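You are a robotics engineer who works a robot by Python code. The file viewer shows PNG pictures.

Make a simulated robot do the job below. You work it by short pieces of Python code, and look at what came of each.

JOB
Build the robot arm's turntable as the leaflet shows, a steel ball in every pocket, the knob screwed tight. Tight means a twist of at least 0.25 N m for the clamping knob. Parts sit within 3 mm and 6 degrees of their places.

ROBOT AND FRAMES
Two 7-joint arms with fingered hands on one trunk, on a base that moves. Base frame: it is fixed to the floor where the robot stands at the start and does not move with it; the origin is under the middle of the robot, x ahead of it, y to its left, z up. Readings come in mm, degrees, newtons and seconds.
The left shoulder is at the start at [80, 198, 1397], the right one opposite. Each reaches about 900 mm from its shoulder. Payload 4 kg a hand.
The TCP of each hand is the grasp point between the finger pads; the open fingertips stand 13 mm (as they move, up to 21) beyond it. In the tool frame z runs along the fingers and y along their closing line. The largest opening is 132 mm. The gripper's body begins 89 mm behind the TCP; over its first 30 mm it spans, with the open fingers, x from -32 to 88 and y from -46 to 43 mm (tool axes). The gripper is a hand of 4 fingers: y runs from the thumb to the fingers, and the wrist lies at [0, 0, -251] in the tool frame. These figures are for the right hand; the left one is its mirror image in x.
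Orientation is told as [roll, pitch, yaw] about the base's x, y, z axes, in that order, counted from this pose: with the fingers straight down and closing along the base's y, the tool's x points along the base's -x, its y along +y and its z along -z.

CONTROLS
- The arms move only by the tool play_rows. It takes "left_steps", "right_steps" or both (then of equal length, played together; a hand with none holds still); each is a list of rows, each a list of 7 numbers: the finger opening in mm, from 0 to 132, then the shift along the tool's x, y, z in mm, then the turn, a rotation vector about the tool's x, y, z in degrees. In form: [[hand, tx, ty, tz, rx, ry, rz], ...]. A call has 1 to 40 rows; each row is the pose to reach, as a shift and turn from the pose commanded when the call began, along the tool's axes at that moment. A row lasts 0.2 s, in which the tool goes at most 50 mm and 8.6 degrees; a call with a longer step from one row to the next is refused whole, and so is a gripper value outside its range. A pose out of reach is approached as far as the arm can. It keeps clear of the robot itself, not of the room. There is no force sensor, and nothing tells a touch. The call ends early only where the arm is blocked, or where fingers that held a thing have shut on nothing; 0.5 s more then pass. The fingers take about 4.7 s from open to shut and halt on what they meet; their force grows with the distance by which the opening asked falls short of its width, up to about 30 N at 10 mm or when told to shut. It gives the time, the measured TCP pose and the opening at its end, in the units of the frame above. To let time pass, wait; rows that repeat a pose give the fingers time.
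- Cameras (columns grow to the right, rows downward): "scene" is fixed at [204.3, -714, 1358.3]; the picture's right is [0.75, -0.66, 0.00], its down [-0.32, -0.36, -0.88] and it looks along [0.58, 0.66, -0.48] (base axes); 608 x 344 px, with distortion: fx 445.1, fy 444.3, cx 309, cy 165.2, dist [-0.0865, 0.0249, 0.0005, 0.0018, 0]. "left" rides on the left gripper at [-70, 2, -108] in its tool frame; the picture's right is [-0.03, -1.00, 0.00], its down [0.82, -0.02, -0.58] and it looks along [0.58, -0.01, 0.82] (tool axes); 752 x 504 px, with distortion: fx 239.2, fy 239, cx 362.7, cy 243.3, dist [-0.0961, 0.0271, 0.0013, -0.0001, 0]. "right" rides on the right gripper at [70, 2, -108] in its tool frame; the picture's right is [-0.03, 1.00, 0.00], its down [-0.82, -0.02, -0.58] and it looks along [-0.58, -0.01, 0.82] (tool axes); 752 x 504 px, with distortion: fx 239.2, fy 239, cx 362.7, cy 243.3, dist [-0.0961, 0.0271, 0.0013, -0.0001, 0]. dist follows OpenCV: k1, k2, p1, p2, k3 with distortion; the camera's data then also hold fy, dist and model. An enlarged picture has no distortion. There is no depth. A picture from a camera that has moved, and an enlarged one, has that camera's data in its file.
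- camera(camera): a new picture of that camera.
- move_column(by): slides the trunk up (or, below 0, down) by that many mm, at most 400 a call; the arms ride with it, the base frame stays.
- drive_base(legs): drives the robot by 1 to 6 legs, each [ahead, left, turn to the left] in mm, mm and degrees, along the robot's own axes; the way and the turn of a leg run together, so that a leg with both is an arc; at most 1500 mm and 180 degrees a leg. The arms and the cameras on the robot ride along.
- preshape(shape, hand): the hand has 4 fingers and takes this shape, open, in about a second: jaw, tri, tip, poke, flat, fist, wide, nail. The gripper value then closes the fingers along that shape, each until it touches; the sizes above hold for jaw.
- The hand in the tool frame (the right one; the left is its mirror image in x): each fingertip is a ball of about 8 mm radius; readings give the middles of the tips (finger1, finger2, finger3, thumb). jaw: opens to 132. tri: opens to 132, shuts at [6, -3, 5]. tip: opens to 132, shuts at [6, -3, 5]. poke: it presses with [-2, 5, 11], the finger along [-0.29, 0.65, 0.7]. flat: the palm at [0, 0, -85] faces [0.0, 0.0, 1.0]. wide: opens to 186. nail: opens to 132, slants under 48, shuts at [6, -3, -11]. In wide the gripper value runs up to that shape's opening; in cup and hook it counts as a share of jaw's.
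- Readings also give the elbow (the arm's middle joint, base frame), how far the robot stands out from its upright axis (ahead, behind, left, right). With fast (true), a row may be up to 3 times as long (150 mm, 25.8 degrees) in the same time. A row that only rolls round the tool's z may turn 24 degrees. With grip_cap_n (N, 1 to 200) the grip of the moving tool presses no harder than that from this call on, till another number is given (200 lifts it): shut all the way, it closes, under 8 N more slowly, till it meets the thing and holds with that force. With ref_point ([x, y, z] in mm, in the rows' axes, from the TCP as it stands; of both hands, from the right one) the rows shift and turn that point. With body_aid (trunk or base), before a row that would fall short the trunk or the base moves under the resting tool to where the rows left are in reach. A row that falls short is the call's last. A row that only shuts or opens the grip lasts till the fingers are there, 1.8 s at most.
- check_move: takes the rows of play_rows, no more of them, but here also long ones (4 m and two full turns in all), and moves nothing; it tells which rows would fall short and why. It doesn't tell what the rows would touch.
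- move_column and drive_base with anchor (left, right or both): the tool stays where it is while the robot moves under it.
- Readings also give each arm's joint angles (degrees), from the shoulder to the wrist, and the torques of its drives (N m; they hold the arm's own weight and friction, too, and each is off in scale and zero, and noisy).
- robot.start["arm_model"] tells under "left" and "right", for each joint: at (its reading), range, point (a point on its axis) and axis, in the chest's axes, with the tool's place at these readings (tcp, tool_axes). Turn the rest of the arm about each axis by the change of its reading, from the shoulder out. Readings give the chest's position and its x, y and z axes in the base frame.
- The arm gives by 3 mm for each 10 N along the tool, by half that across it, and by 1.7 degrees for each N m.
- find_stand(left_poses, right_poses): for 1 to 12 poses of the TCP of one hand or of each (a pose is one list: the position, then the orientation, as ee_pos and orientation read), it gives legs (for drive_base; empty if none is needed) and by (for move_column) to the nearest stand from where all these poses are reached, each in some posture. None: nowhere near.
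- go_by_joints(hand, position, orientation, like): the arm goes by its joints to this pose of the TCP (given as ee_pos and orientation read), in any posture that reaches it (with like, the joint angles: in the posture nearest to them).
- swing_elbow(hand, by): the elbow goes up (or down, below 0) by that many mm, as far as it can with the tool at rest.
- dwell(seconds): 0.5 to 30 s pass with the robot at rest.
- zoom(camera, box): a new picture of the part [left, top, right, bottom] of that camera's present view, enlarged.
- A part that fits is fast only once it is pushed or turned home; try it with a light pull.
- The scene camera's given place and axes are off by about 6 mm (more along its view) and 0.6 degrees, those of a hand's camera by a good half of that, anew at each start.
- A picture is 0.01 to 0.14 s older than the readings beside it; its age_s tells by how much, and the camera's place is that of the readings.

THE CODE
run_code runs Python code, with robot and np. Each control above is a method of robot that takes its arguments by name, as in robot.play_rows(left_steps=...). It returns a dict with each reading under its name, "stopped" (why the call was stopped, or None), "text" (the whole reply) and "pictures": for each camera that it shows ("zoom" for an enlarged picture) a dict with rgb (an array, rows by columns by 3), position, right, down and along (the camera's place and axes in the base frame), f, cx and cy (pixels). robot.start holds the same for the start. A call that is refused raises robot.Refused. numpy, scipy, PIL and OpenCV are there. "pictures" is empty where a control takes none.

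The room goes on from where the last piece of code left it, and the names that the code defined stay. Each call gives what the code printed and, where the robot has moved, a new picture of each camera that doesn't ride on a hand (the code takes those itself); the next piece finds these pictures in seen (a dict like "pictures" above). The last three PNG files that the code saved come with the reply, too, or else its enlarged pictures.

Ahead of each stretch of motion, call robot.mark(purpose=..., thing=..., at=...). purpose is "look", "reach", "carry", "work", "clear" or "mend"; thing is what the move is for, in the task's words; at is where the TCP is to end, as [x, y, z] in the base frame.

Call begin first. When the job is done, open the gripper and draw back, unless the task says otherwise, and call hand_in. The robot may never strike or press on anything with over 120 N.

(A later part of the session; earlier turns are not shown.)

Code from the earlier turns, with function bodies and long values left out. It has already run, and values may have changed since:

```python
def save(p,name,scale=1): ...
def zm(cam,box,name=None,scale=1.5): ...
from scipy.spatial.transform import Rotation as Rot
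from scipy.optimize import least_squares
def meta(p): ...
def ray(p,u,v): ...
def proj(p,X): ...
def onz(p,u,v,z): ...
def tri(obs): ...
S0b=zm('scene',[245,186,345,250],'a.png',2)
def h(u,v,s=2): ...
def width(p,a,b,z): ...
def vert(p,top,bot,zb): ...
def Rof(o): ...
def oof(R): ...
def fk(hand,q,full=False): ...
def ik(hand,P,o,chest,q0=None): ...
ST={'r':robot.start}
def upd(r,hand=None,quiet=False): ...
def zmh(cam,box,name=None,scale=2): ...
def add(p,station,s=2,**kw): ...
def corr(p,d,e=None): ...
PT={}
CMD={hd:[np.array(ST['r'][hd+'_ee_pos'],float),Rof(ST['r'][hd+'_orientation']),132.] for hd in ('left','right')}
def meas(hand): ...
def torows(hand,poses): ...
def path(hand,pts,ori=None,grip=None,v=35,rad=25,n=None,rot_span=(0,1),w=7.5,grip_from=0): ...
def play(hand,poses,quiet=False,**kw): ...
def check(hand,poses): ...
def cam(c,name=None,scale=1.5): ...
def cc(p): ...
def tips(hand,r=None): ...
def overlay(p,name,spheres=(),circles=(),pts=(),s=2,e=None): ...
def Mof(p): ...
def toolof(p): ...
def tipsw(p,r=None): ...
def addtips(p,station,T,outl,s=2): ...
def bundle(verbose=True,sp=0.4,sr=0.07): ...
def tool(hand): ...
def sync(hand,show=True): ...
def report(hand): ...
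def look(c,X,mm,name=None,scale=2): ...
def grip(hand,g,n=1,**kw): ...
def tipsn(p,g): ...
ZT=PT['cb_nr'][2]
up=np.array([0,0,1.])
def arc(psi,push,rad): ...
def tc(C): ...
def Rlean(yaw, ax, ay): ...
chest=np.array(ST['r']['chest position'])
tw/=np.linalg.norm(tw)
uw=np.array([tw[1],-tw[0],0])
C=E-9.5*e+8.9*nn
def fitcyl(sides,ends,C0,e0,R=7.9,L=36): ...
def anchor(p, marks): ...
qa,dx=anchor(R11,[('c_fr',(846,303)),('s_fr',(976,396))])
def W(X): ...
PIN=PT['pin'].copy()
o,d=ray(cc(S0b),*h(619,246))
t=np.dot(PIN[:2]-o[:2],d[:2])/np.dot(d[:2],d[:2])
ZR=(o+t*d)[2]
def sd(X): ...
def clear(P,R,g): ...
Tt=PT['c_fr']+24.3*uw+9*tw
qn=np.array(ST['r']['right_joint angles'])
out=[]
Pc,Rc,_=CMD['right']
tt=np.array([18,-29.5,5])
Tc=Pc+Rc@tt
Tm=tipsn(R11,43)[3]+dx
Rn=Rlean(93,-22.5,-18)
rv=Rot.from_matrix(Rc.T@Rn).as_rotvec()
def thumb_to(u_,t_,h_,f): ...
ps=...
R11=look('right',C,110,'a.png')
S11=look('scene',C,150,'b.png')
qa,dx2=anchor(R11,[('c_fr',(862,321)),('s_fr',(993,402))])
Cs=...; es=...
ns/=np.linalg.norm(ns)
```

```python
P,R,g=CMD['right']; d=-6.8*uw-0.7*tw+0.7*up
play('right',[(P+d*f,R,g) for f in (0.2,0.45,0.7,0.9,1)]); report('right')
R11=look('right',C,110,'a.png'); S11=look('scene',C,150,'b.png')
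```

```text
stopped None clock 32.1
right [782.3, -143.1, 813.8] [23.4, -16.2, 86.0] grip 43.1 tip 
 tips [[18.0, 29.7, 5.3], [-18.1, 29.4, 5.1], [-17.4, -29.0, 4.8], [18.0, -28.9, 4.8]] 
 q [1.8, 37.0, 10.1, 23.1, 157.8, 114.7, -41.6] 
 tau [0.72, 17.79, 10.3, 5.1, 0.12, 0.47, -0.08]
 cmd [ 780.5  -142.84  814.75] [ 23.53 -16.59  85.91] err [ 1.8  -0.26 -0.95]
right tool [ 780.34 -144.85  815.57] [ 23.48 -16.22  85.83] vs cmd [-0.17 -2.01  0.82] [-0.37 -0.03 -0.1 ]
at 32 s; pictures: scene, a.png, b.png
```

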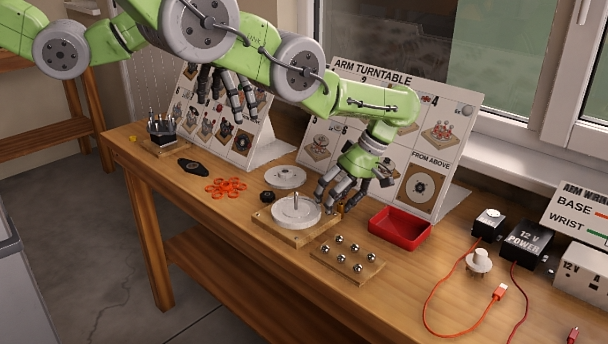

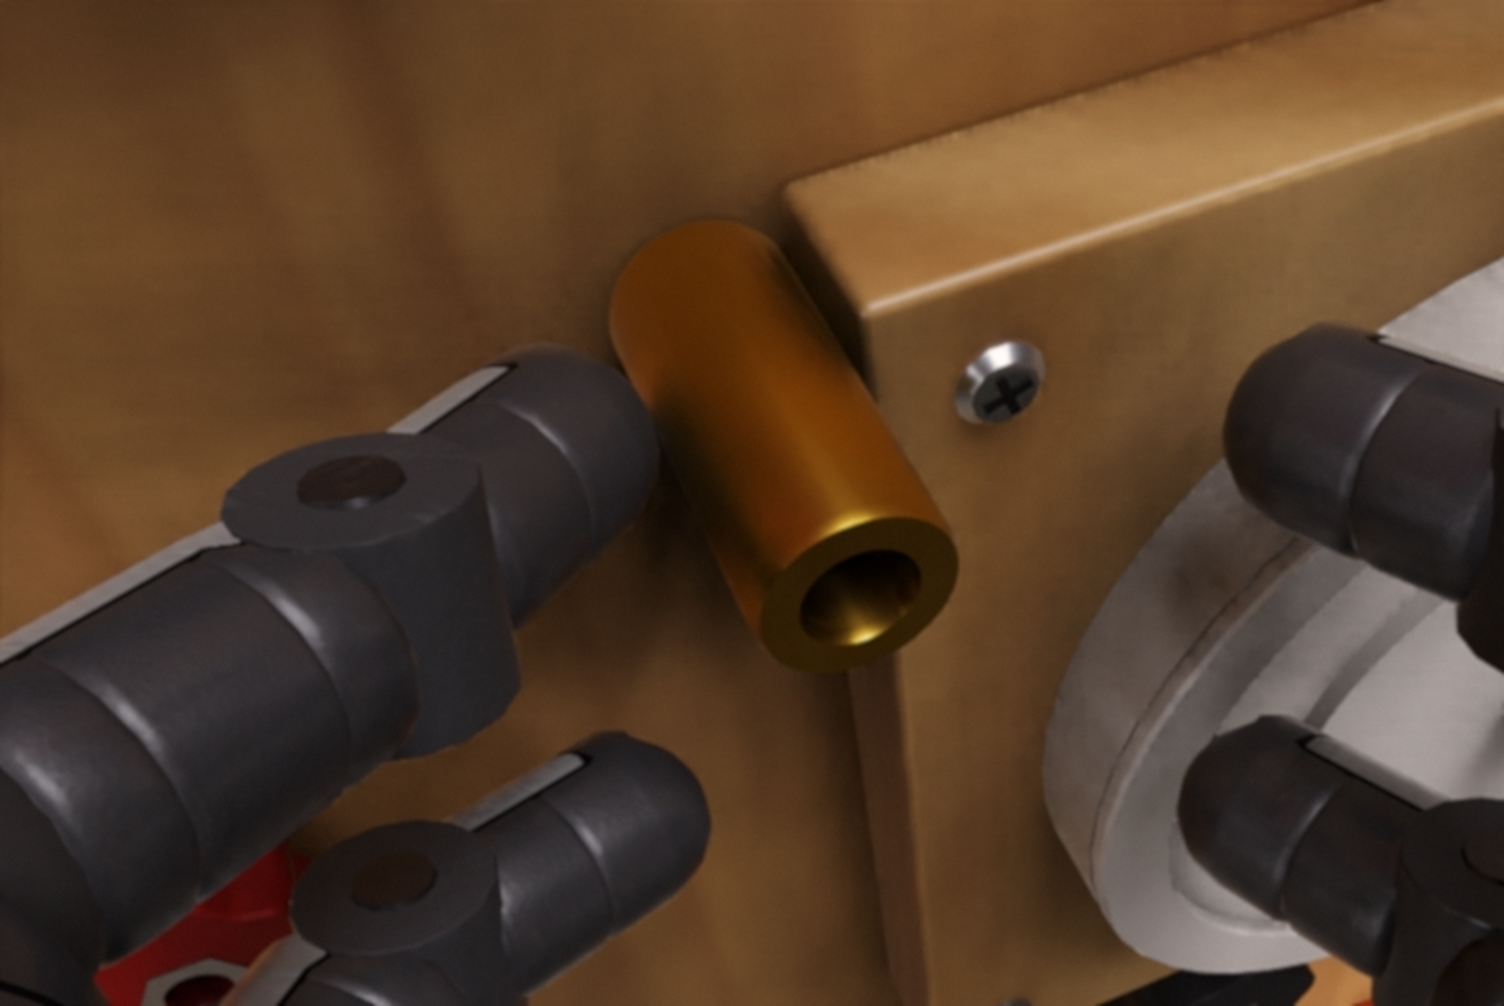

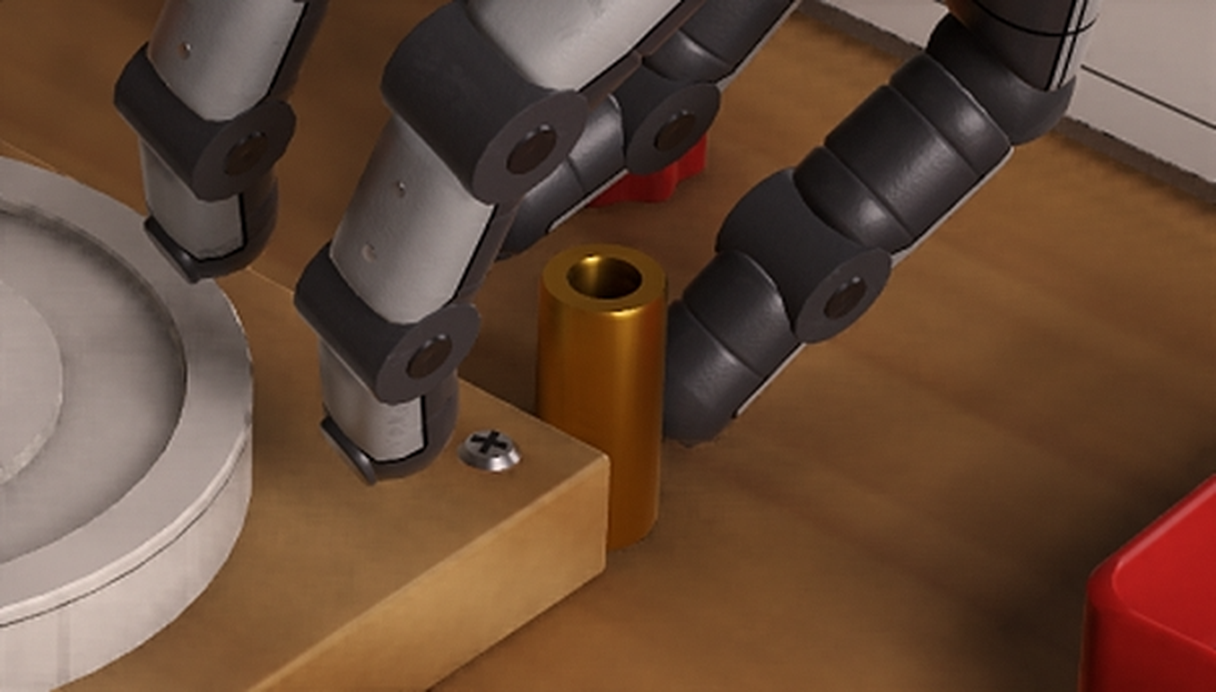

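```python
qa,dx2=anchor(R11,[('c_fr',(866,316)),('s_fr',(1007,397))])
SL,er=tri([(qa,*h(860,596)),(cc(S11),*h(604,276))]); print(SL,er,W(SL))
def via(hand,ref,pts,Rt,n,grips,rad=15,rot_span=(0,1)):
    # path of a point that rides with the tool
    P0,Rc,g0=CMD[hand]; ref=np.array(ref,float); CMD[hand][0]=P0+Rc@ref
    ps=path(hand,pts,ori=Rt,n=n,rad=rad,rot_span=rot_span); CMD[hand][0]=P0
    if np.isscalar(grips): grips=[grips]*n
    return [(P-R@ref,R,g) for (P,R,_),g in zip(ps,grips)]
PINCH=np.array([18,0,5.])
Rg=Rof([0,0,60]); X=SL-[0,0,7]+[-0.4,0.6,0.6]
ps=via('right',PINCH,[X+[0,0,4],X],Rg,9,[43]*6+[26]*3,rot_span=(0.15,1))
for P,R,g in ps: print(round(clear(P,R,43),1),[round(np.linalg.norm((P+R@np.array([18,sy*29.5,5])-SL)[:2]),1) for sy in (1,-1)])
robot.mark(purpose='mend',thing='sleeve',at=list(ps[-1][0]))
check('right',ps)
rows=np.array(torows('right',ps)); print(np.linalg.norm(np.diff(np.r_[np.zeros((1,3)),rows[:,4:]],axis=0),axis=1))
```

```text
anchor shift [-0.13  0.11 -0.39]
[ 788.11 -159.58  817.44] [0.32, 0.32] [ 8.67  8.55 34.96]
5.2 [np.float64(37.6), np.float64(17.0)]
6.2 [np.float64(36.5), np.float64(18.1)]
5.0 [np.float64(35.5), np.float64(19.9)]
3.6 [np.float64(34.3), np.float64(22.3)]
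3.5 [np.float64(32.9), np.float64(24.8)]
7.1 [np.float64(31.3), np.float64(27.1)]
6.7 [np.float64(30.1), np.float64(28.8)]
4.0 [np.float64(30.1), np.float64(28.9)]
3.1 [np.float64(30.1), np.float64(28.9)]
every row is in reach
right fingertips at the last pose, as now bent (base frame): [[763.0, -145.0, 810.0], [782.0, -115.0, 810.0], [832.0, -144.0, 810.0], [814.0, -175.0, 810.0]]
[0.   0.   5.24 7.56 7.95 7.56 6.38 4.4  1.64]
at 32 s; pictures: scene
```

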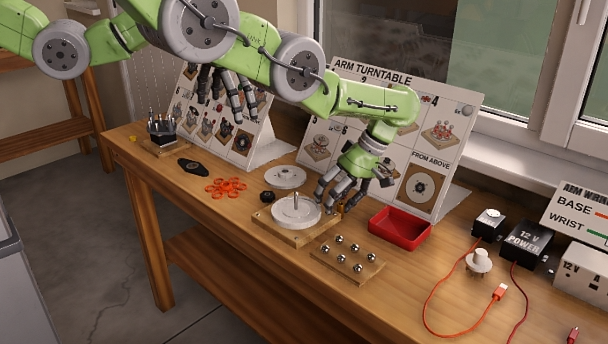

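```python
for i,k in enumerate((1.5,2.5,2.5,1.5)): ps[i]=(ps[i][0]+k*uw,ps[i][1],ps[i][2])
play('right',ps); report('right')
BOXR=[305,165,435,252]
def hz(name=None): return zmh('right',BOXR,name)
R12=hz('a.png'); S12=look('scene',SL-[0,0,8],120,'b.png')
def intool(p):
    # the calibrated hand camera in the tool's frame
    q=cc(p); P,R=toolof(p); q=dict(q); q['position']=R.T@(q['position']-P)
    for k in ('right','down','along'): q[k]=R.T@q[k]
    return q
qt=intool(R12); print((proj(qt,[[18,0,5],[18,0,-2],[18,21,5],[18,-21,5]])+.5)*2-.5)
```

```text
stopped None clock 34.3
right [797.9, -144.8, 815.8] [0.0, 0.2, 59.9] grip 27.4 tip 
 tips [[18.2, 20.8, 4.6], [-18.1, 19.1, 5.0], [-18.3, -21.2, 4.7], [18.1, -19.8, 3.8]] 
 q [-7.0, 6.6, 27.3, 54.8, 145.6, 107.6, 2.6] 
 tau [0.44, 12.91, 10.73, 6.43, -0.01, 0.01, -0.09]
 cmd [ 796.71 -143.39  816.04] [ 0.  0. 60.] err [ 1.19 -1.41 -0.24]
right tool [ 795.82 -145.74  816.61] [ 0.19  0.15 59.85] vs cmd [-0.89 -2.35  0.57] [-0.04  0.25 -0.15]
[[ 747.11  460.93]
 [ 750.42  534.42]
 [1223.32  449.66]
 [ 274.14  472.12]]
at 34 s; pictures: scene, a.png, b.png
```

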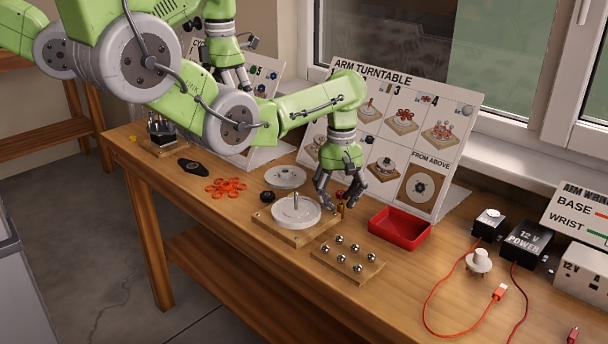

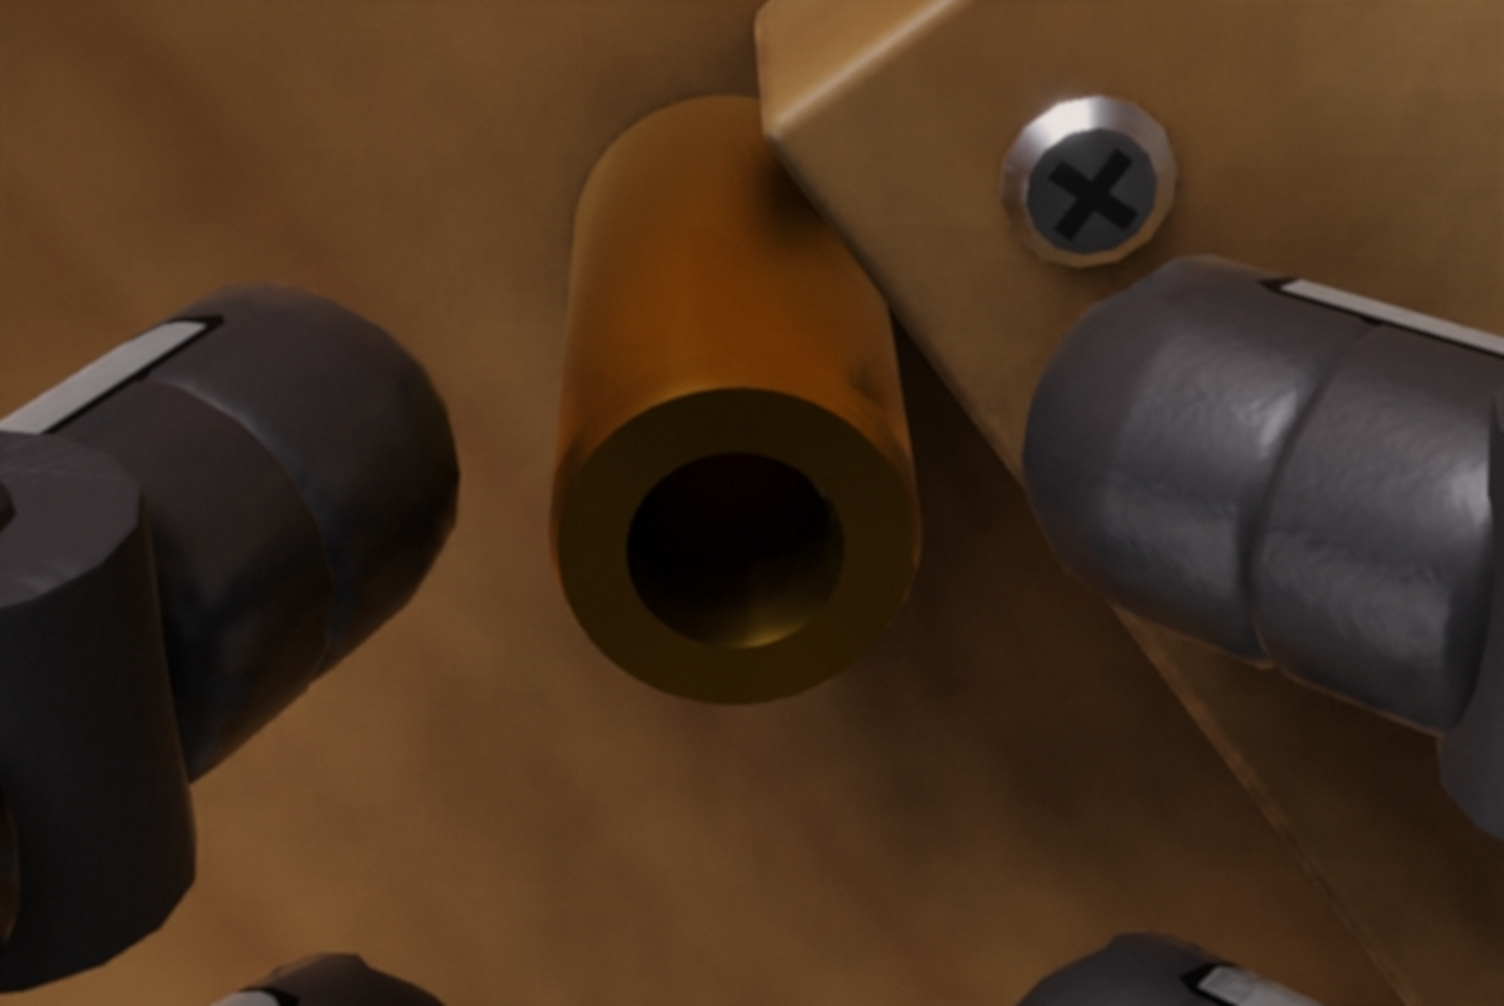

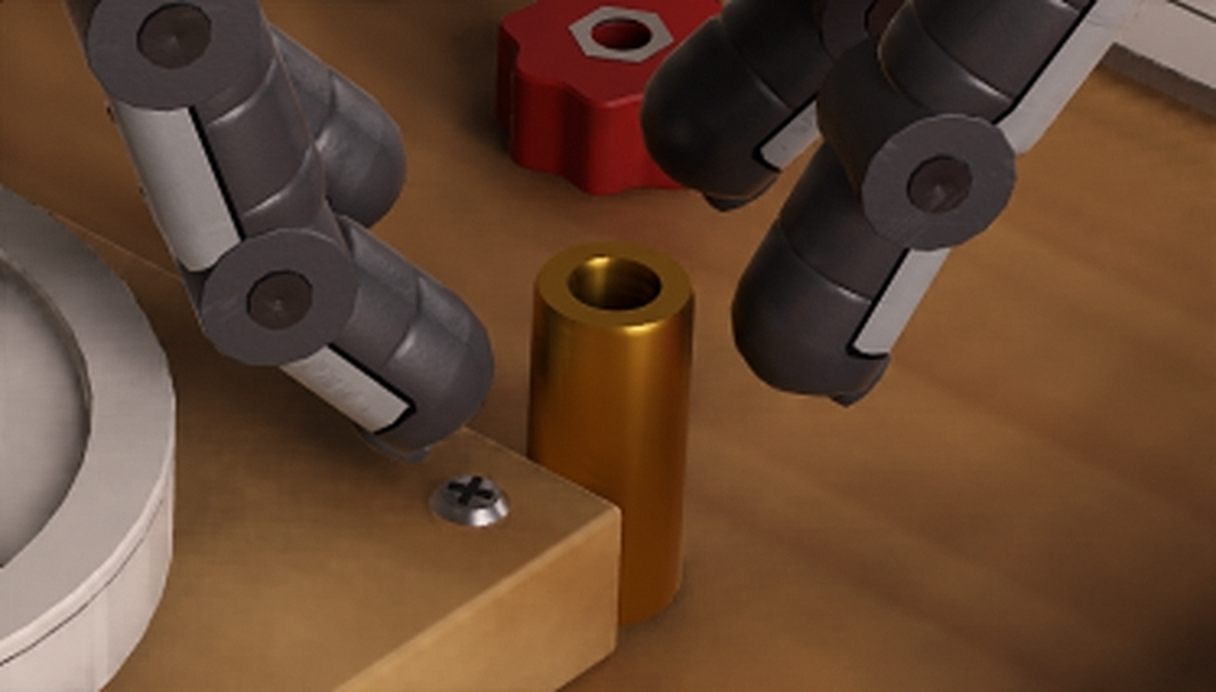

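```python
def fitsph(views,X0,r=None):
    def f(x):
        return np.array([np.linalg.norm(np.cross(x[:3]-o,d))-(r or x[3]) for p,pts in views for o,d in [ray(p,*h(*q)) for q in pts]])
    s_=least_squares(f,np.r_[X0,8] if r is None else np.array(X0,float)); return s_.x,np.abs(s_.fun).max()
qa,dx=anchor(R12,[('c_fr',(770,138)),('s_fr',(1094,194))])
SL,er=tri([(qa,*h(735,552)),(cc(S12),*h(614,283))]); print(SL,er)
T=tipsn(R12,25)+dx
F1,e1=fitsph([(qa,[(1022,460),(1033,395),(1065,340),(1110,298),(1032,520),(1062,570)]),(cc(S12),[(494,365),(485,405),(460,435),(425,449),(485,330)])],T[0],8)
TH,e2=fitsph([(qa,[(460,478),(445,410),(410,352),(350,305),(448,545),(415,600)]),(cc(S12),[(732,315),(740,350),(765,382),(800,395),(738,285)])],T[3],8)
P,R=toolof(R12); P=P+dx
for nm,X_ in (('f1',F1),('th',TH),('sl',SL)): print(nm,R.T@(X_-P))
print(e1,e2)
```

```text
anchor shift [ 0.09  0.61 -0.16]
[ 787.99 -159.78  817.66] [0.17, 0.17]
f1 [17.62 20.22  5.51]
th [ 18.03 -20.68   4.44]
sl [16.66 -0.5  -1.17]
0.08988281429912615 0.1164994620987585
at 34 s; pictures: none, as the robot has not moved
```

```python
P,R,g=CMD['right']
play('right',[(P+R@np.array([-1.15,-0.25,1.5]),R,g)]); report('right')
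R13=hz('a.png'); S13=look('scene',SL-[0,0,8],120,'b.png')
```

```text
stopped None clock 35.7
right [798.7, -143.2, 813.1] [0.1, 0.1, 60.0] grip 25.3 tip 
 tips [[17.5, 21.4, 5.2], [-18.2, 21.4, 5.5], [-18.2, -21.0, 5.0], [18.5, -21.8, 4.4]] 
 q [-7.0, 7.3, 26.7, 54.2, 145.9, 107.0, 2.9] 
 tau [0.19, 13.62, 10.29, 6.01, -0.09, -0.04, -0.01]
 cmd [ 797.51 -142.52  814.54] [ 0.  0. 60.] err [ 1.19 -0.68 -1.44]
right tool [ 797.6  -143.37  814.  ] [ 0.11  0.08 59.89] vs cmd [ 0.09 -0.85 -0.54] [-0.01  0.13 -0.11]
at 36 s; pictures: scene, a.png, b.png
```

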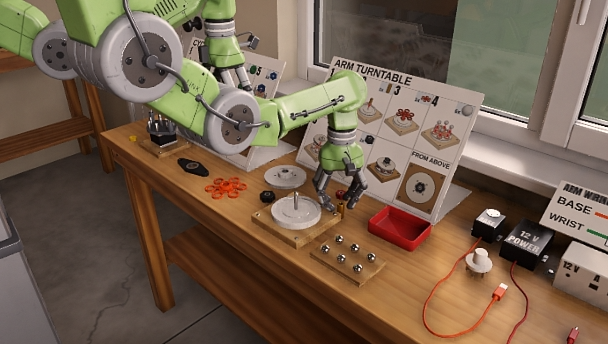

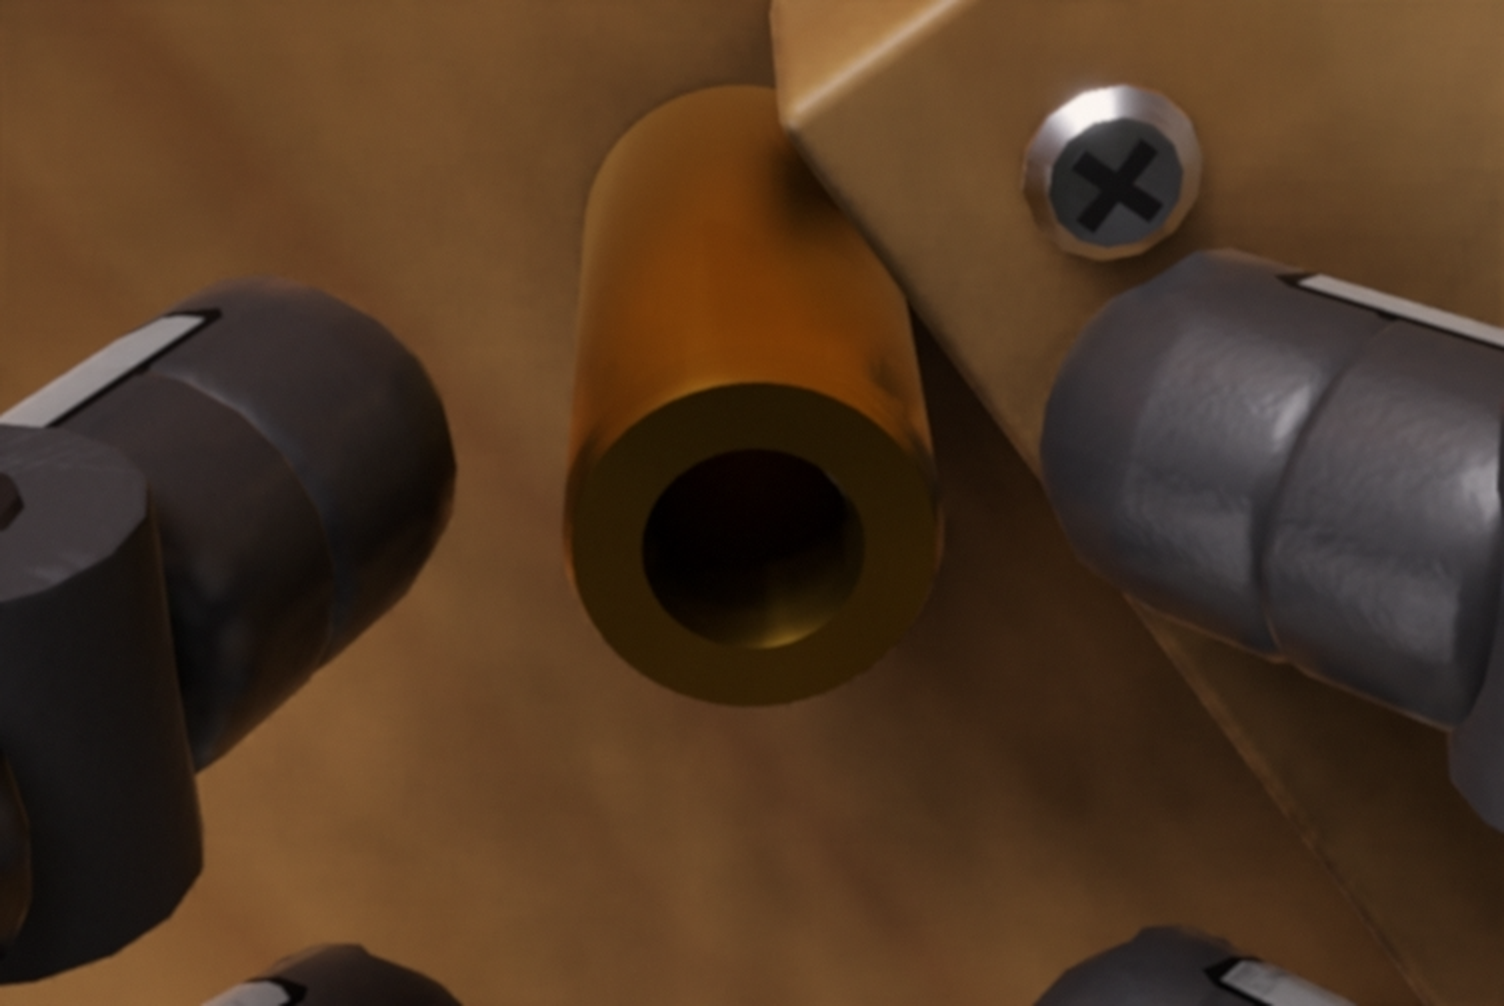

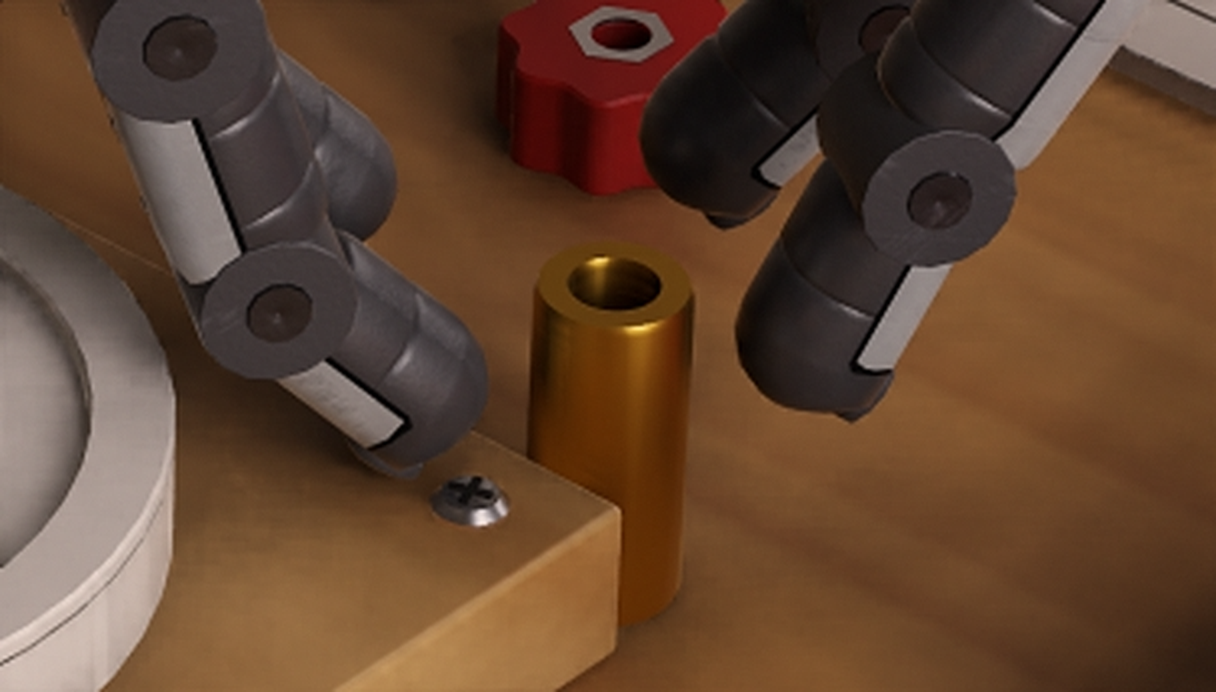

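```python
qa,dx=anchor(R13,[('c_fr',(789,127)),('s_fr',(1117,185)),(SL,(753,550))])
T=tipsn(R13,26)+dx
F1,e1=fitsph([(qa,[(1040,452),(1051,388),(1083,333),(1128,292),(1050,512),(1080,562)]),(cc(S13),[(488,382),(479,422),(454,452),(420,466),(479,347)])],T[0],8)
TH,e2=fitsph([(qa,[(457,468),(442,402),(407,344),(347,298),(445,536),(412,591)]),(cc(S13),[(736,333),(744,368),(769,400),(805,412),(742,302)])],T[3],8)
P,R=toolof(R13); P=P+dx
for nm,X_ in (('f1',F1),('th',TH),('sl',SL)): print(nm,R.T@(X_-P))
offx=(R.T@(SL-(F1+TH)/2))[0]; print(offx,e1,e2)
if abs(offx)<0.5:
    grip('right',12,grip_cap_n=1.5); report('right')
    R14=hz('a.png'); S14=look('scene',SL-[0,0,8],120,'b.png')
```

```text
anchor shift [-0.41 -0.77 -0.24]
f1 [17.87 21.05  5.63]
th [ 18.31 -20.86   4.74]
sl [18.15  0.12 -3.88]
0.05713845053303076 0.0804243017986046 0.14218387737864013
stopped None clock 36.8
right [798.7, -143.2, 813.0] [0.1, 0.1, 60.0] grip 14.2 tip 
 tips [[17.8, 15.5, 4.6], [-17.2, 14.4, 4.9], [-18.3, -13.0, 4.6], [17.8, -16.0, 4.6]] 
 q [-7.0, 7.2, 26.7, 54.2, 145.9, 106.9, 2.9] 
 tau [0.41, 13.32, 10.46, 6.08, -0.06, 0.07, -0.06]
 cmd [ 797.51 -142.52  814.54] [ 0.  0. 60.] err [ 1.19 -0.68 -1.54]
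right tool [ 797.64 -143.39  813.9 ] [ 0.08  0.08 59.9 ] vs cmd [ 0.13 -0.88 -0.64] [-0.03  0.11 -0.1 ]
at 37 s; pictures: scene, a.png, b.png
```

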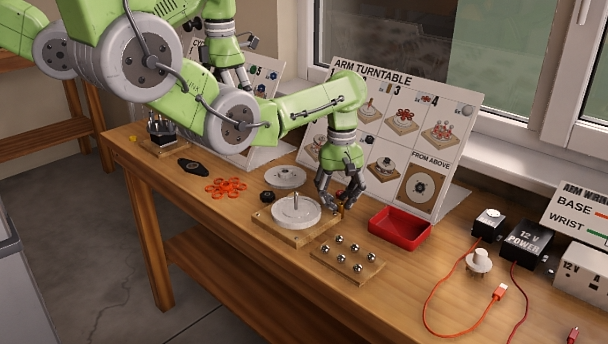

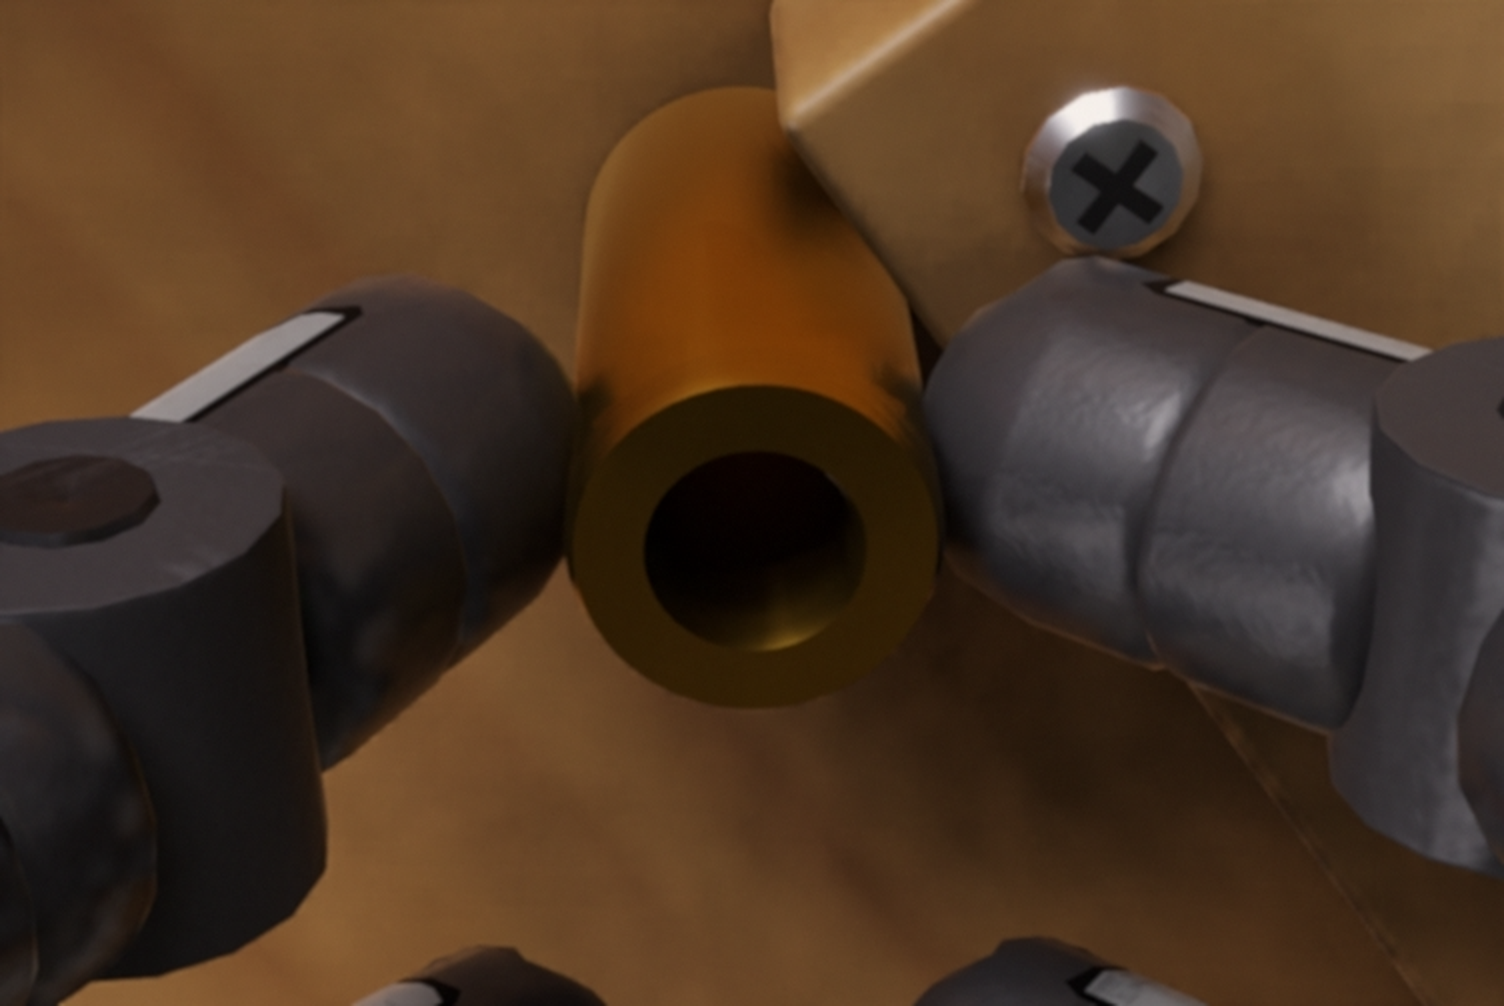

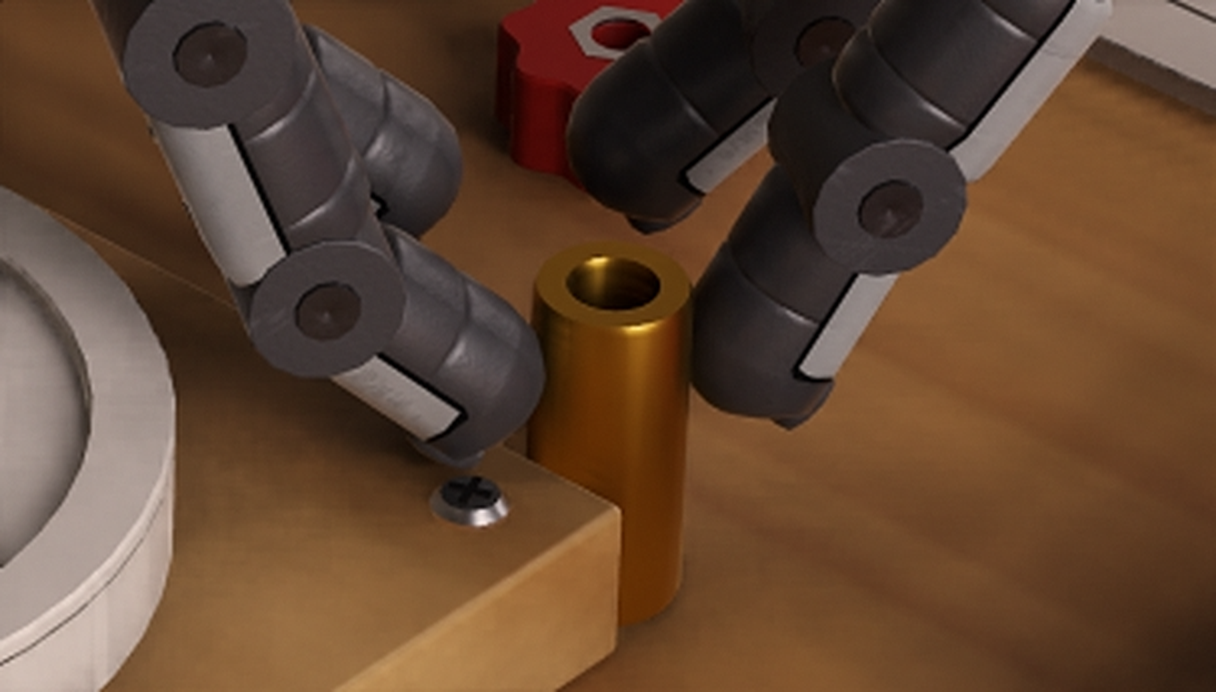

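```python
P,R,g=CMD['right']
robot.mark(purpose='carry',thing='sleeve',at=list(PIN+[9,15.6,-10]))
play('right',[(P+[0.2,0,2],R,g),(P+[0.4,0,4],R,g)]); report('right')
R15=hz('a.png'); S15=look('scene',SL-[0,0,8],120,'b.png')
```

```text
stopped None clock 37.5
right [797.8, -142.5, 817.3] [0.1, 0.0, 60.0] grip 13.4 tip 
 tips [[17.8, 15.5, 4.6], [-18.1, 12.1, 5.6], [-18.5, -12.0, 5.9], [17.8, -16.0, 4.6]] 
 q [-7.0, 6.9, 27.3, 54.6, 145.5, 107.8, 2.5] 
 tau [1.16, 14.2, 10.56, 5.95, -0.14, 0.05, -0.09]
 cmd [ 797.91 -142.52  818.54] [ 0.  0. 60.] err [-0.11  0.02 -1.24]
right tool [ 797.67 -143.92  817.86] [ 0.11  0.11 59.89] vs cmd [-0.24 -1.41 -0.68] [-0.04  0.15 -0.11]
at 38 s; pictures: scene, a.png, b.png
```

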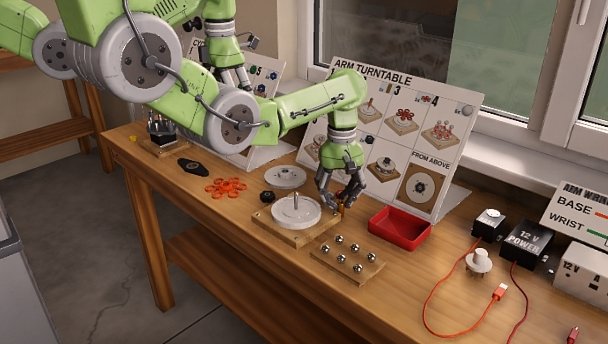

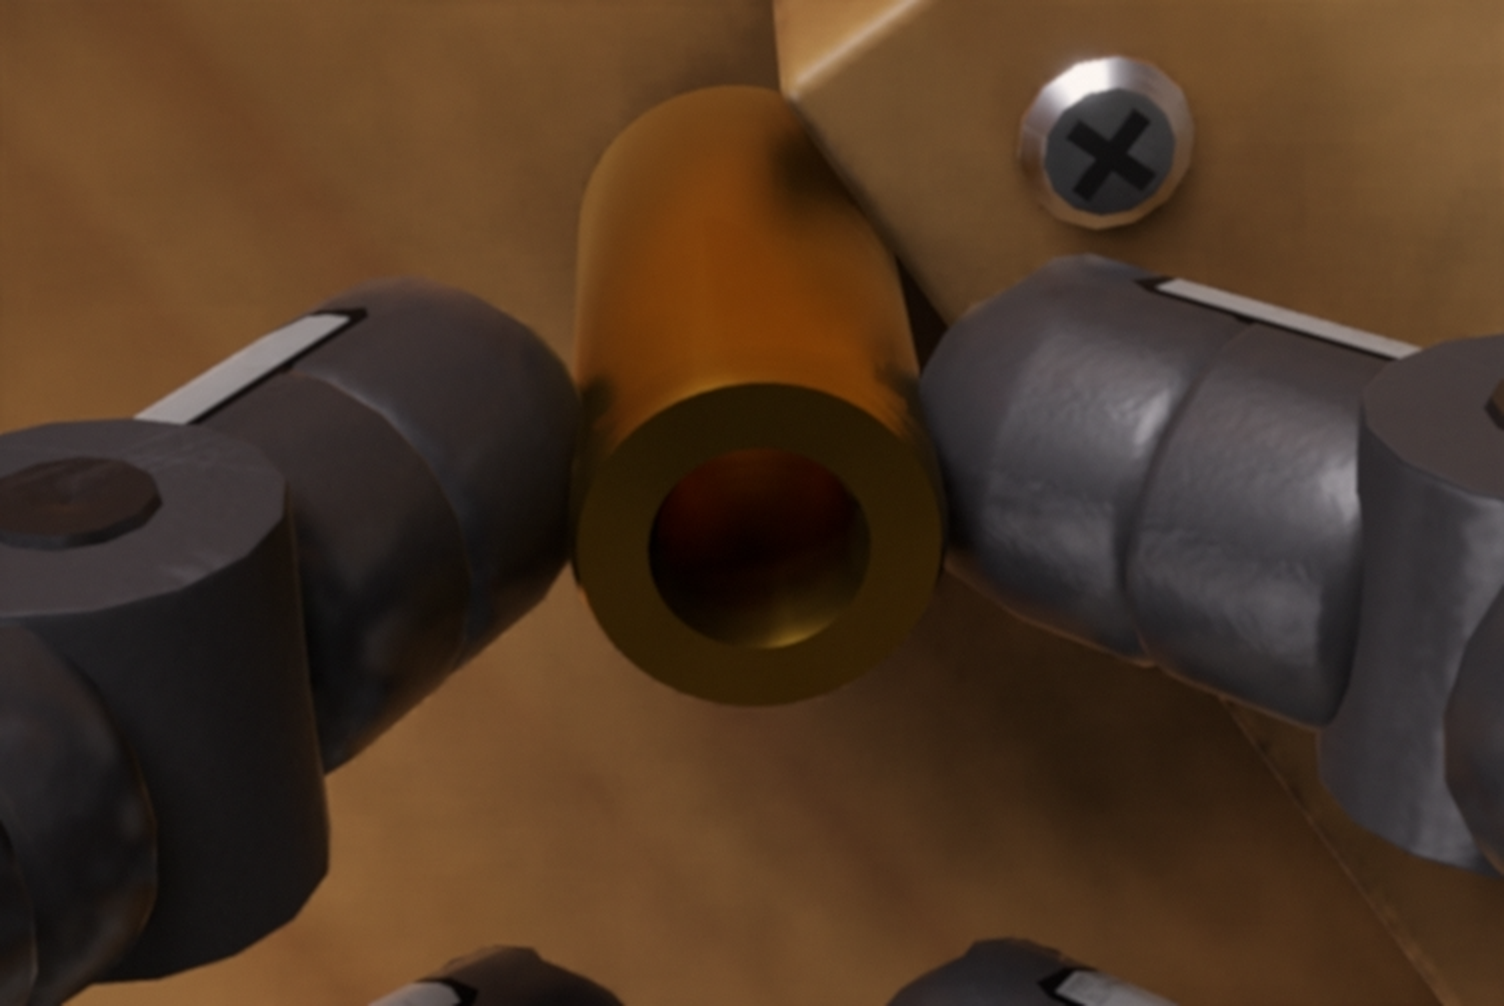

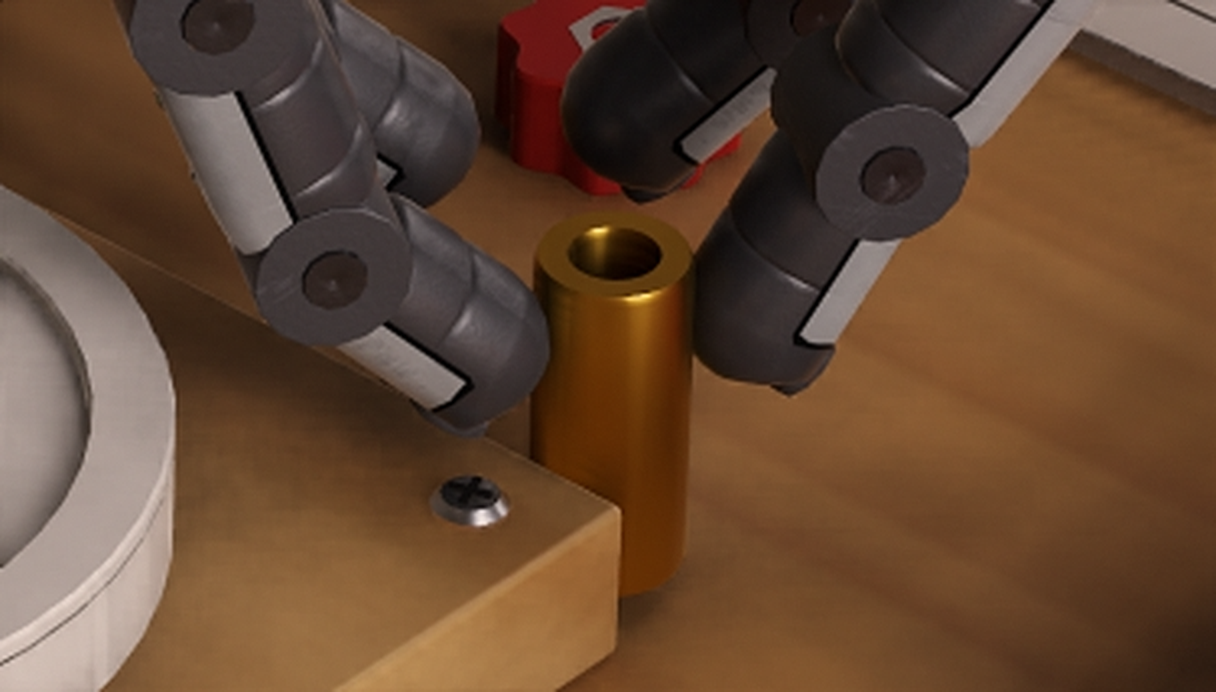

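```python
P,R,g=CMD['right']; d=PIN-SL-[0.4,0,0]; d[2]=76.5
G=P+d
ps=path('right',[P+[0,0,55],G+[12,-8,9],G],n=9,rad=25)
for p_ in ps: b=SL-[0,0,31.3]+p_[0]-P; print(b.round(1),round(np.linalg.norm((b-PIN)[:2]),1))
play('right',ps); report('right')
R16=zmh('right',[305,145,435,232],'a.png'); S16=look('scene',PIN+[0,0,15],120,'b.png'); L16=look('left',PIN+[0,0,10],100,'c.png'); R16b=hz()
```

```text
[ 788.  -159.8  791.7] 98.8
[ 788.  -159.8  805.8] 98.8
[ 787.1 -159.2  826.3] 97.8
[ 775.5 -151.8  845.6] 84.0
[ 755.6 -139.   855.2] 60.3
[ 736.3 -126.6  863.5] 37.4
[ 719.6 -115.8  868.7] 17.6
[ 708.4 -108.5  865.7] 4.2
[ 704.7 -106.   862.9] 0.4
stopped None clock 39.7
right [715.8, -89.7, 894.8] [-0.1, 0.4, 60.0] grip 13.4 tip 
 tips [[17.8, 15.5, 4.6], [-17.9, 12.4, 3.8], [-18.5, -12.0, 5.9], [17.8, -16.0, 4.6]] 
 q [-16.9, -14.5, 45.0, 73.4, 132.0, 130.9, -0.9] 
 tau [0.7, 9.8, 10.41, 6.27, -0.02, 0.0, -0.06]
 cmd [714.6  -88.7  895.04] [ 0.  0. 60.] err [ 1.2  -1.   -0.24]
right tool [715.09 -90.12 894.69] [-0.16  0.42 60.  ] vs cmd [ 0.49 -1.42 -0.35] [-0.44  0.07 -0.  ]
at 40 s; pictures: scene, a.png, b.png, c.png
```

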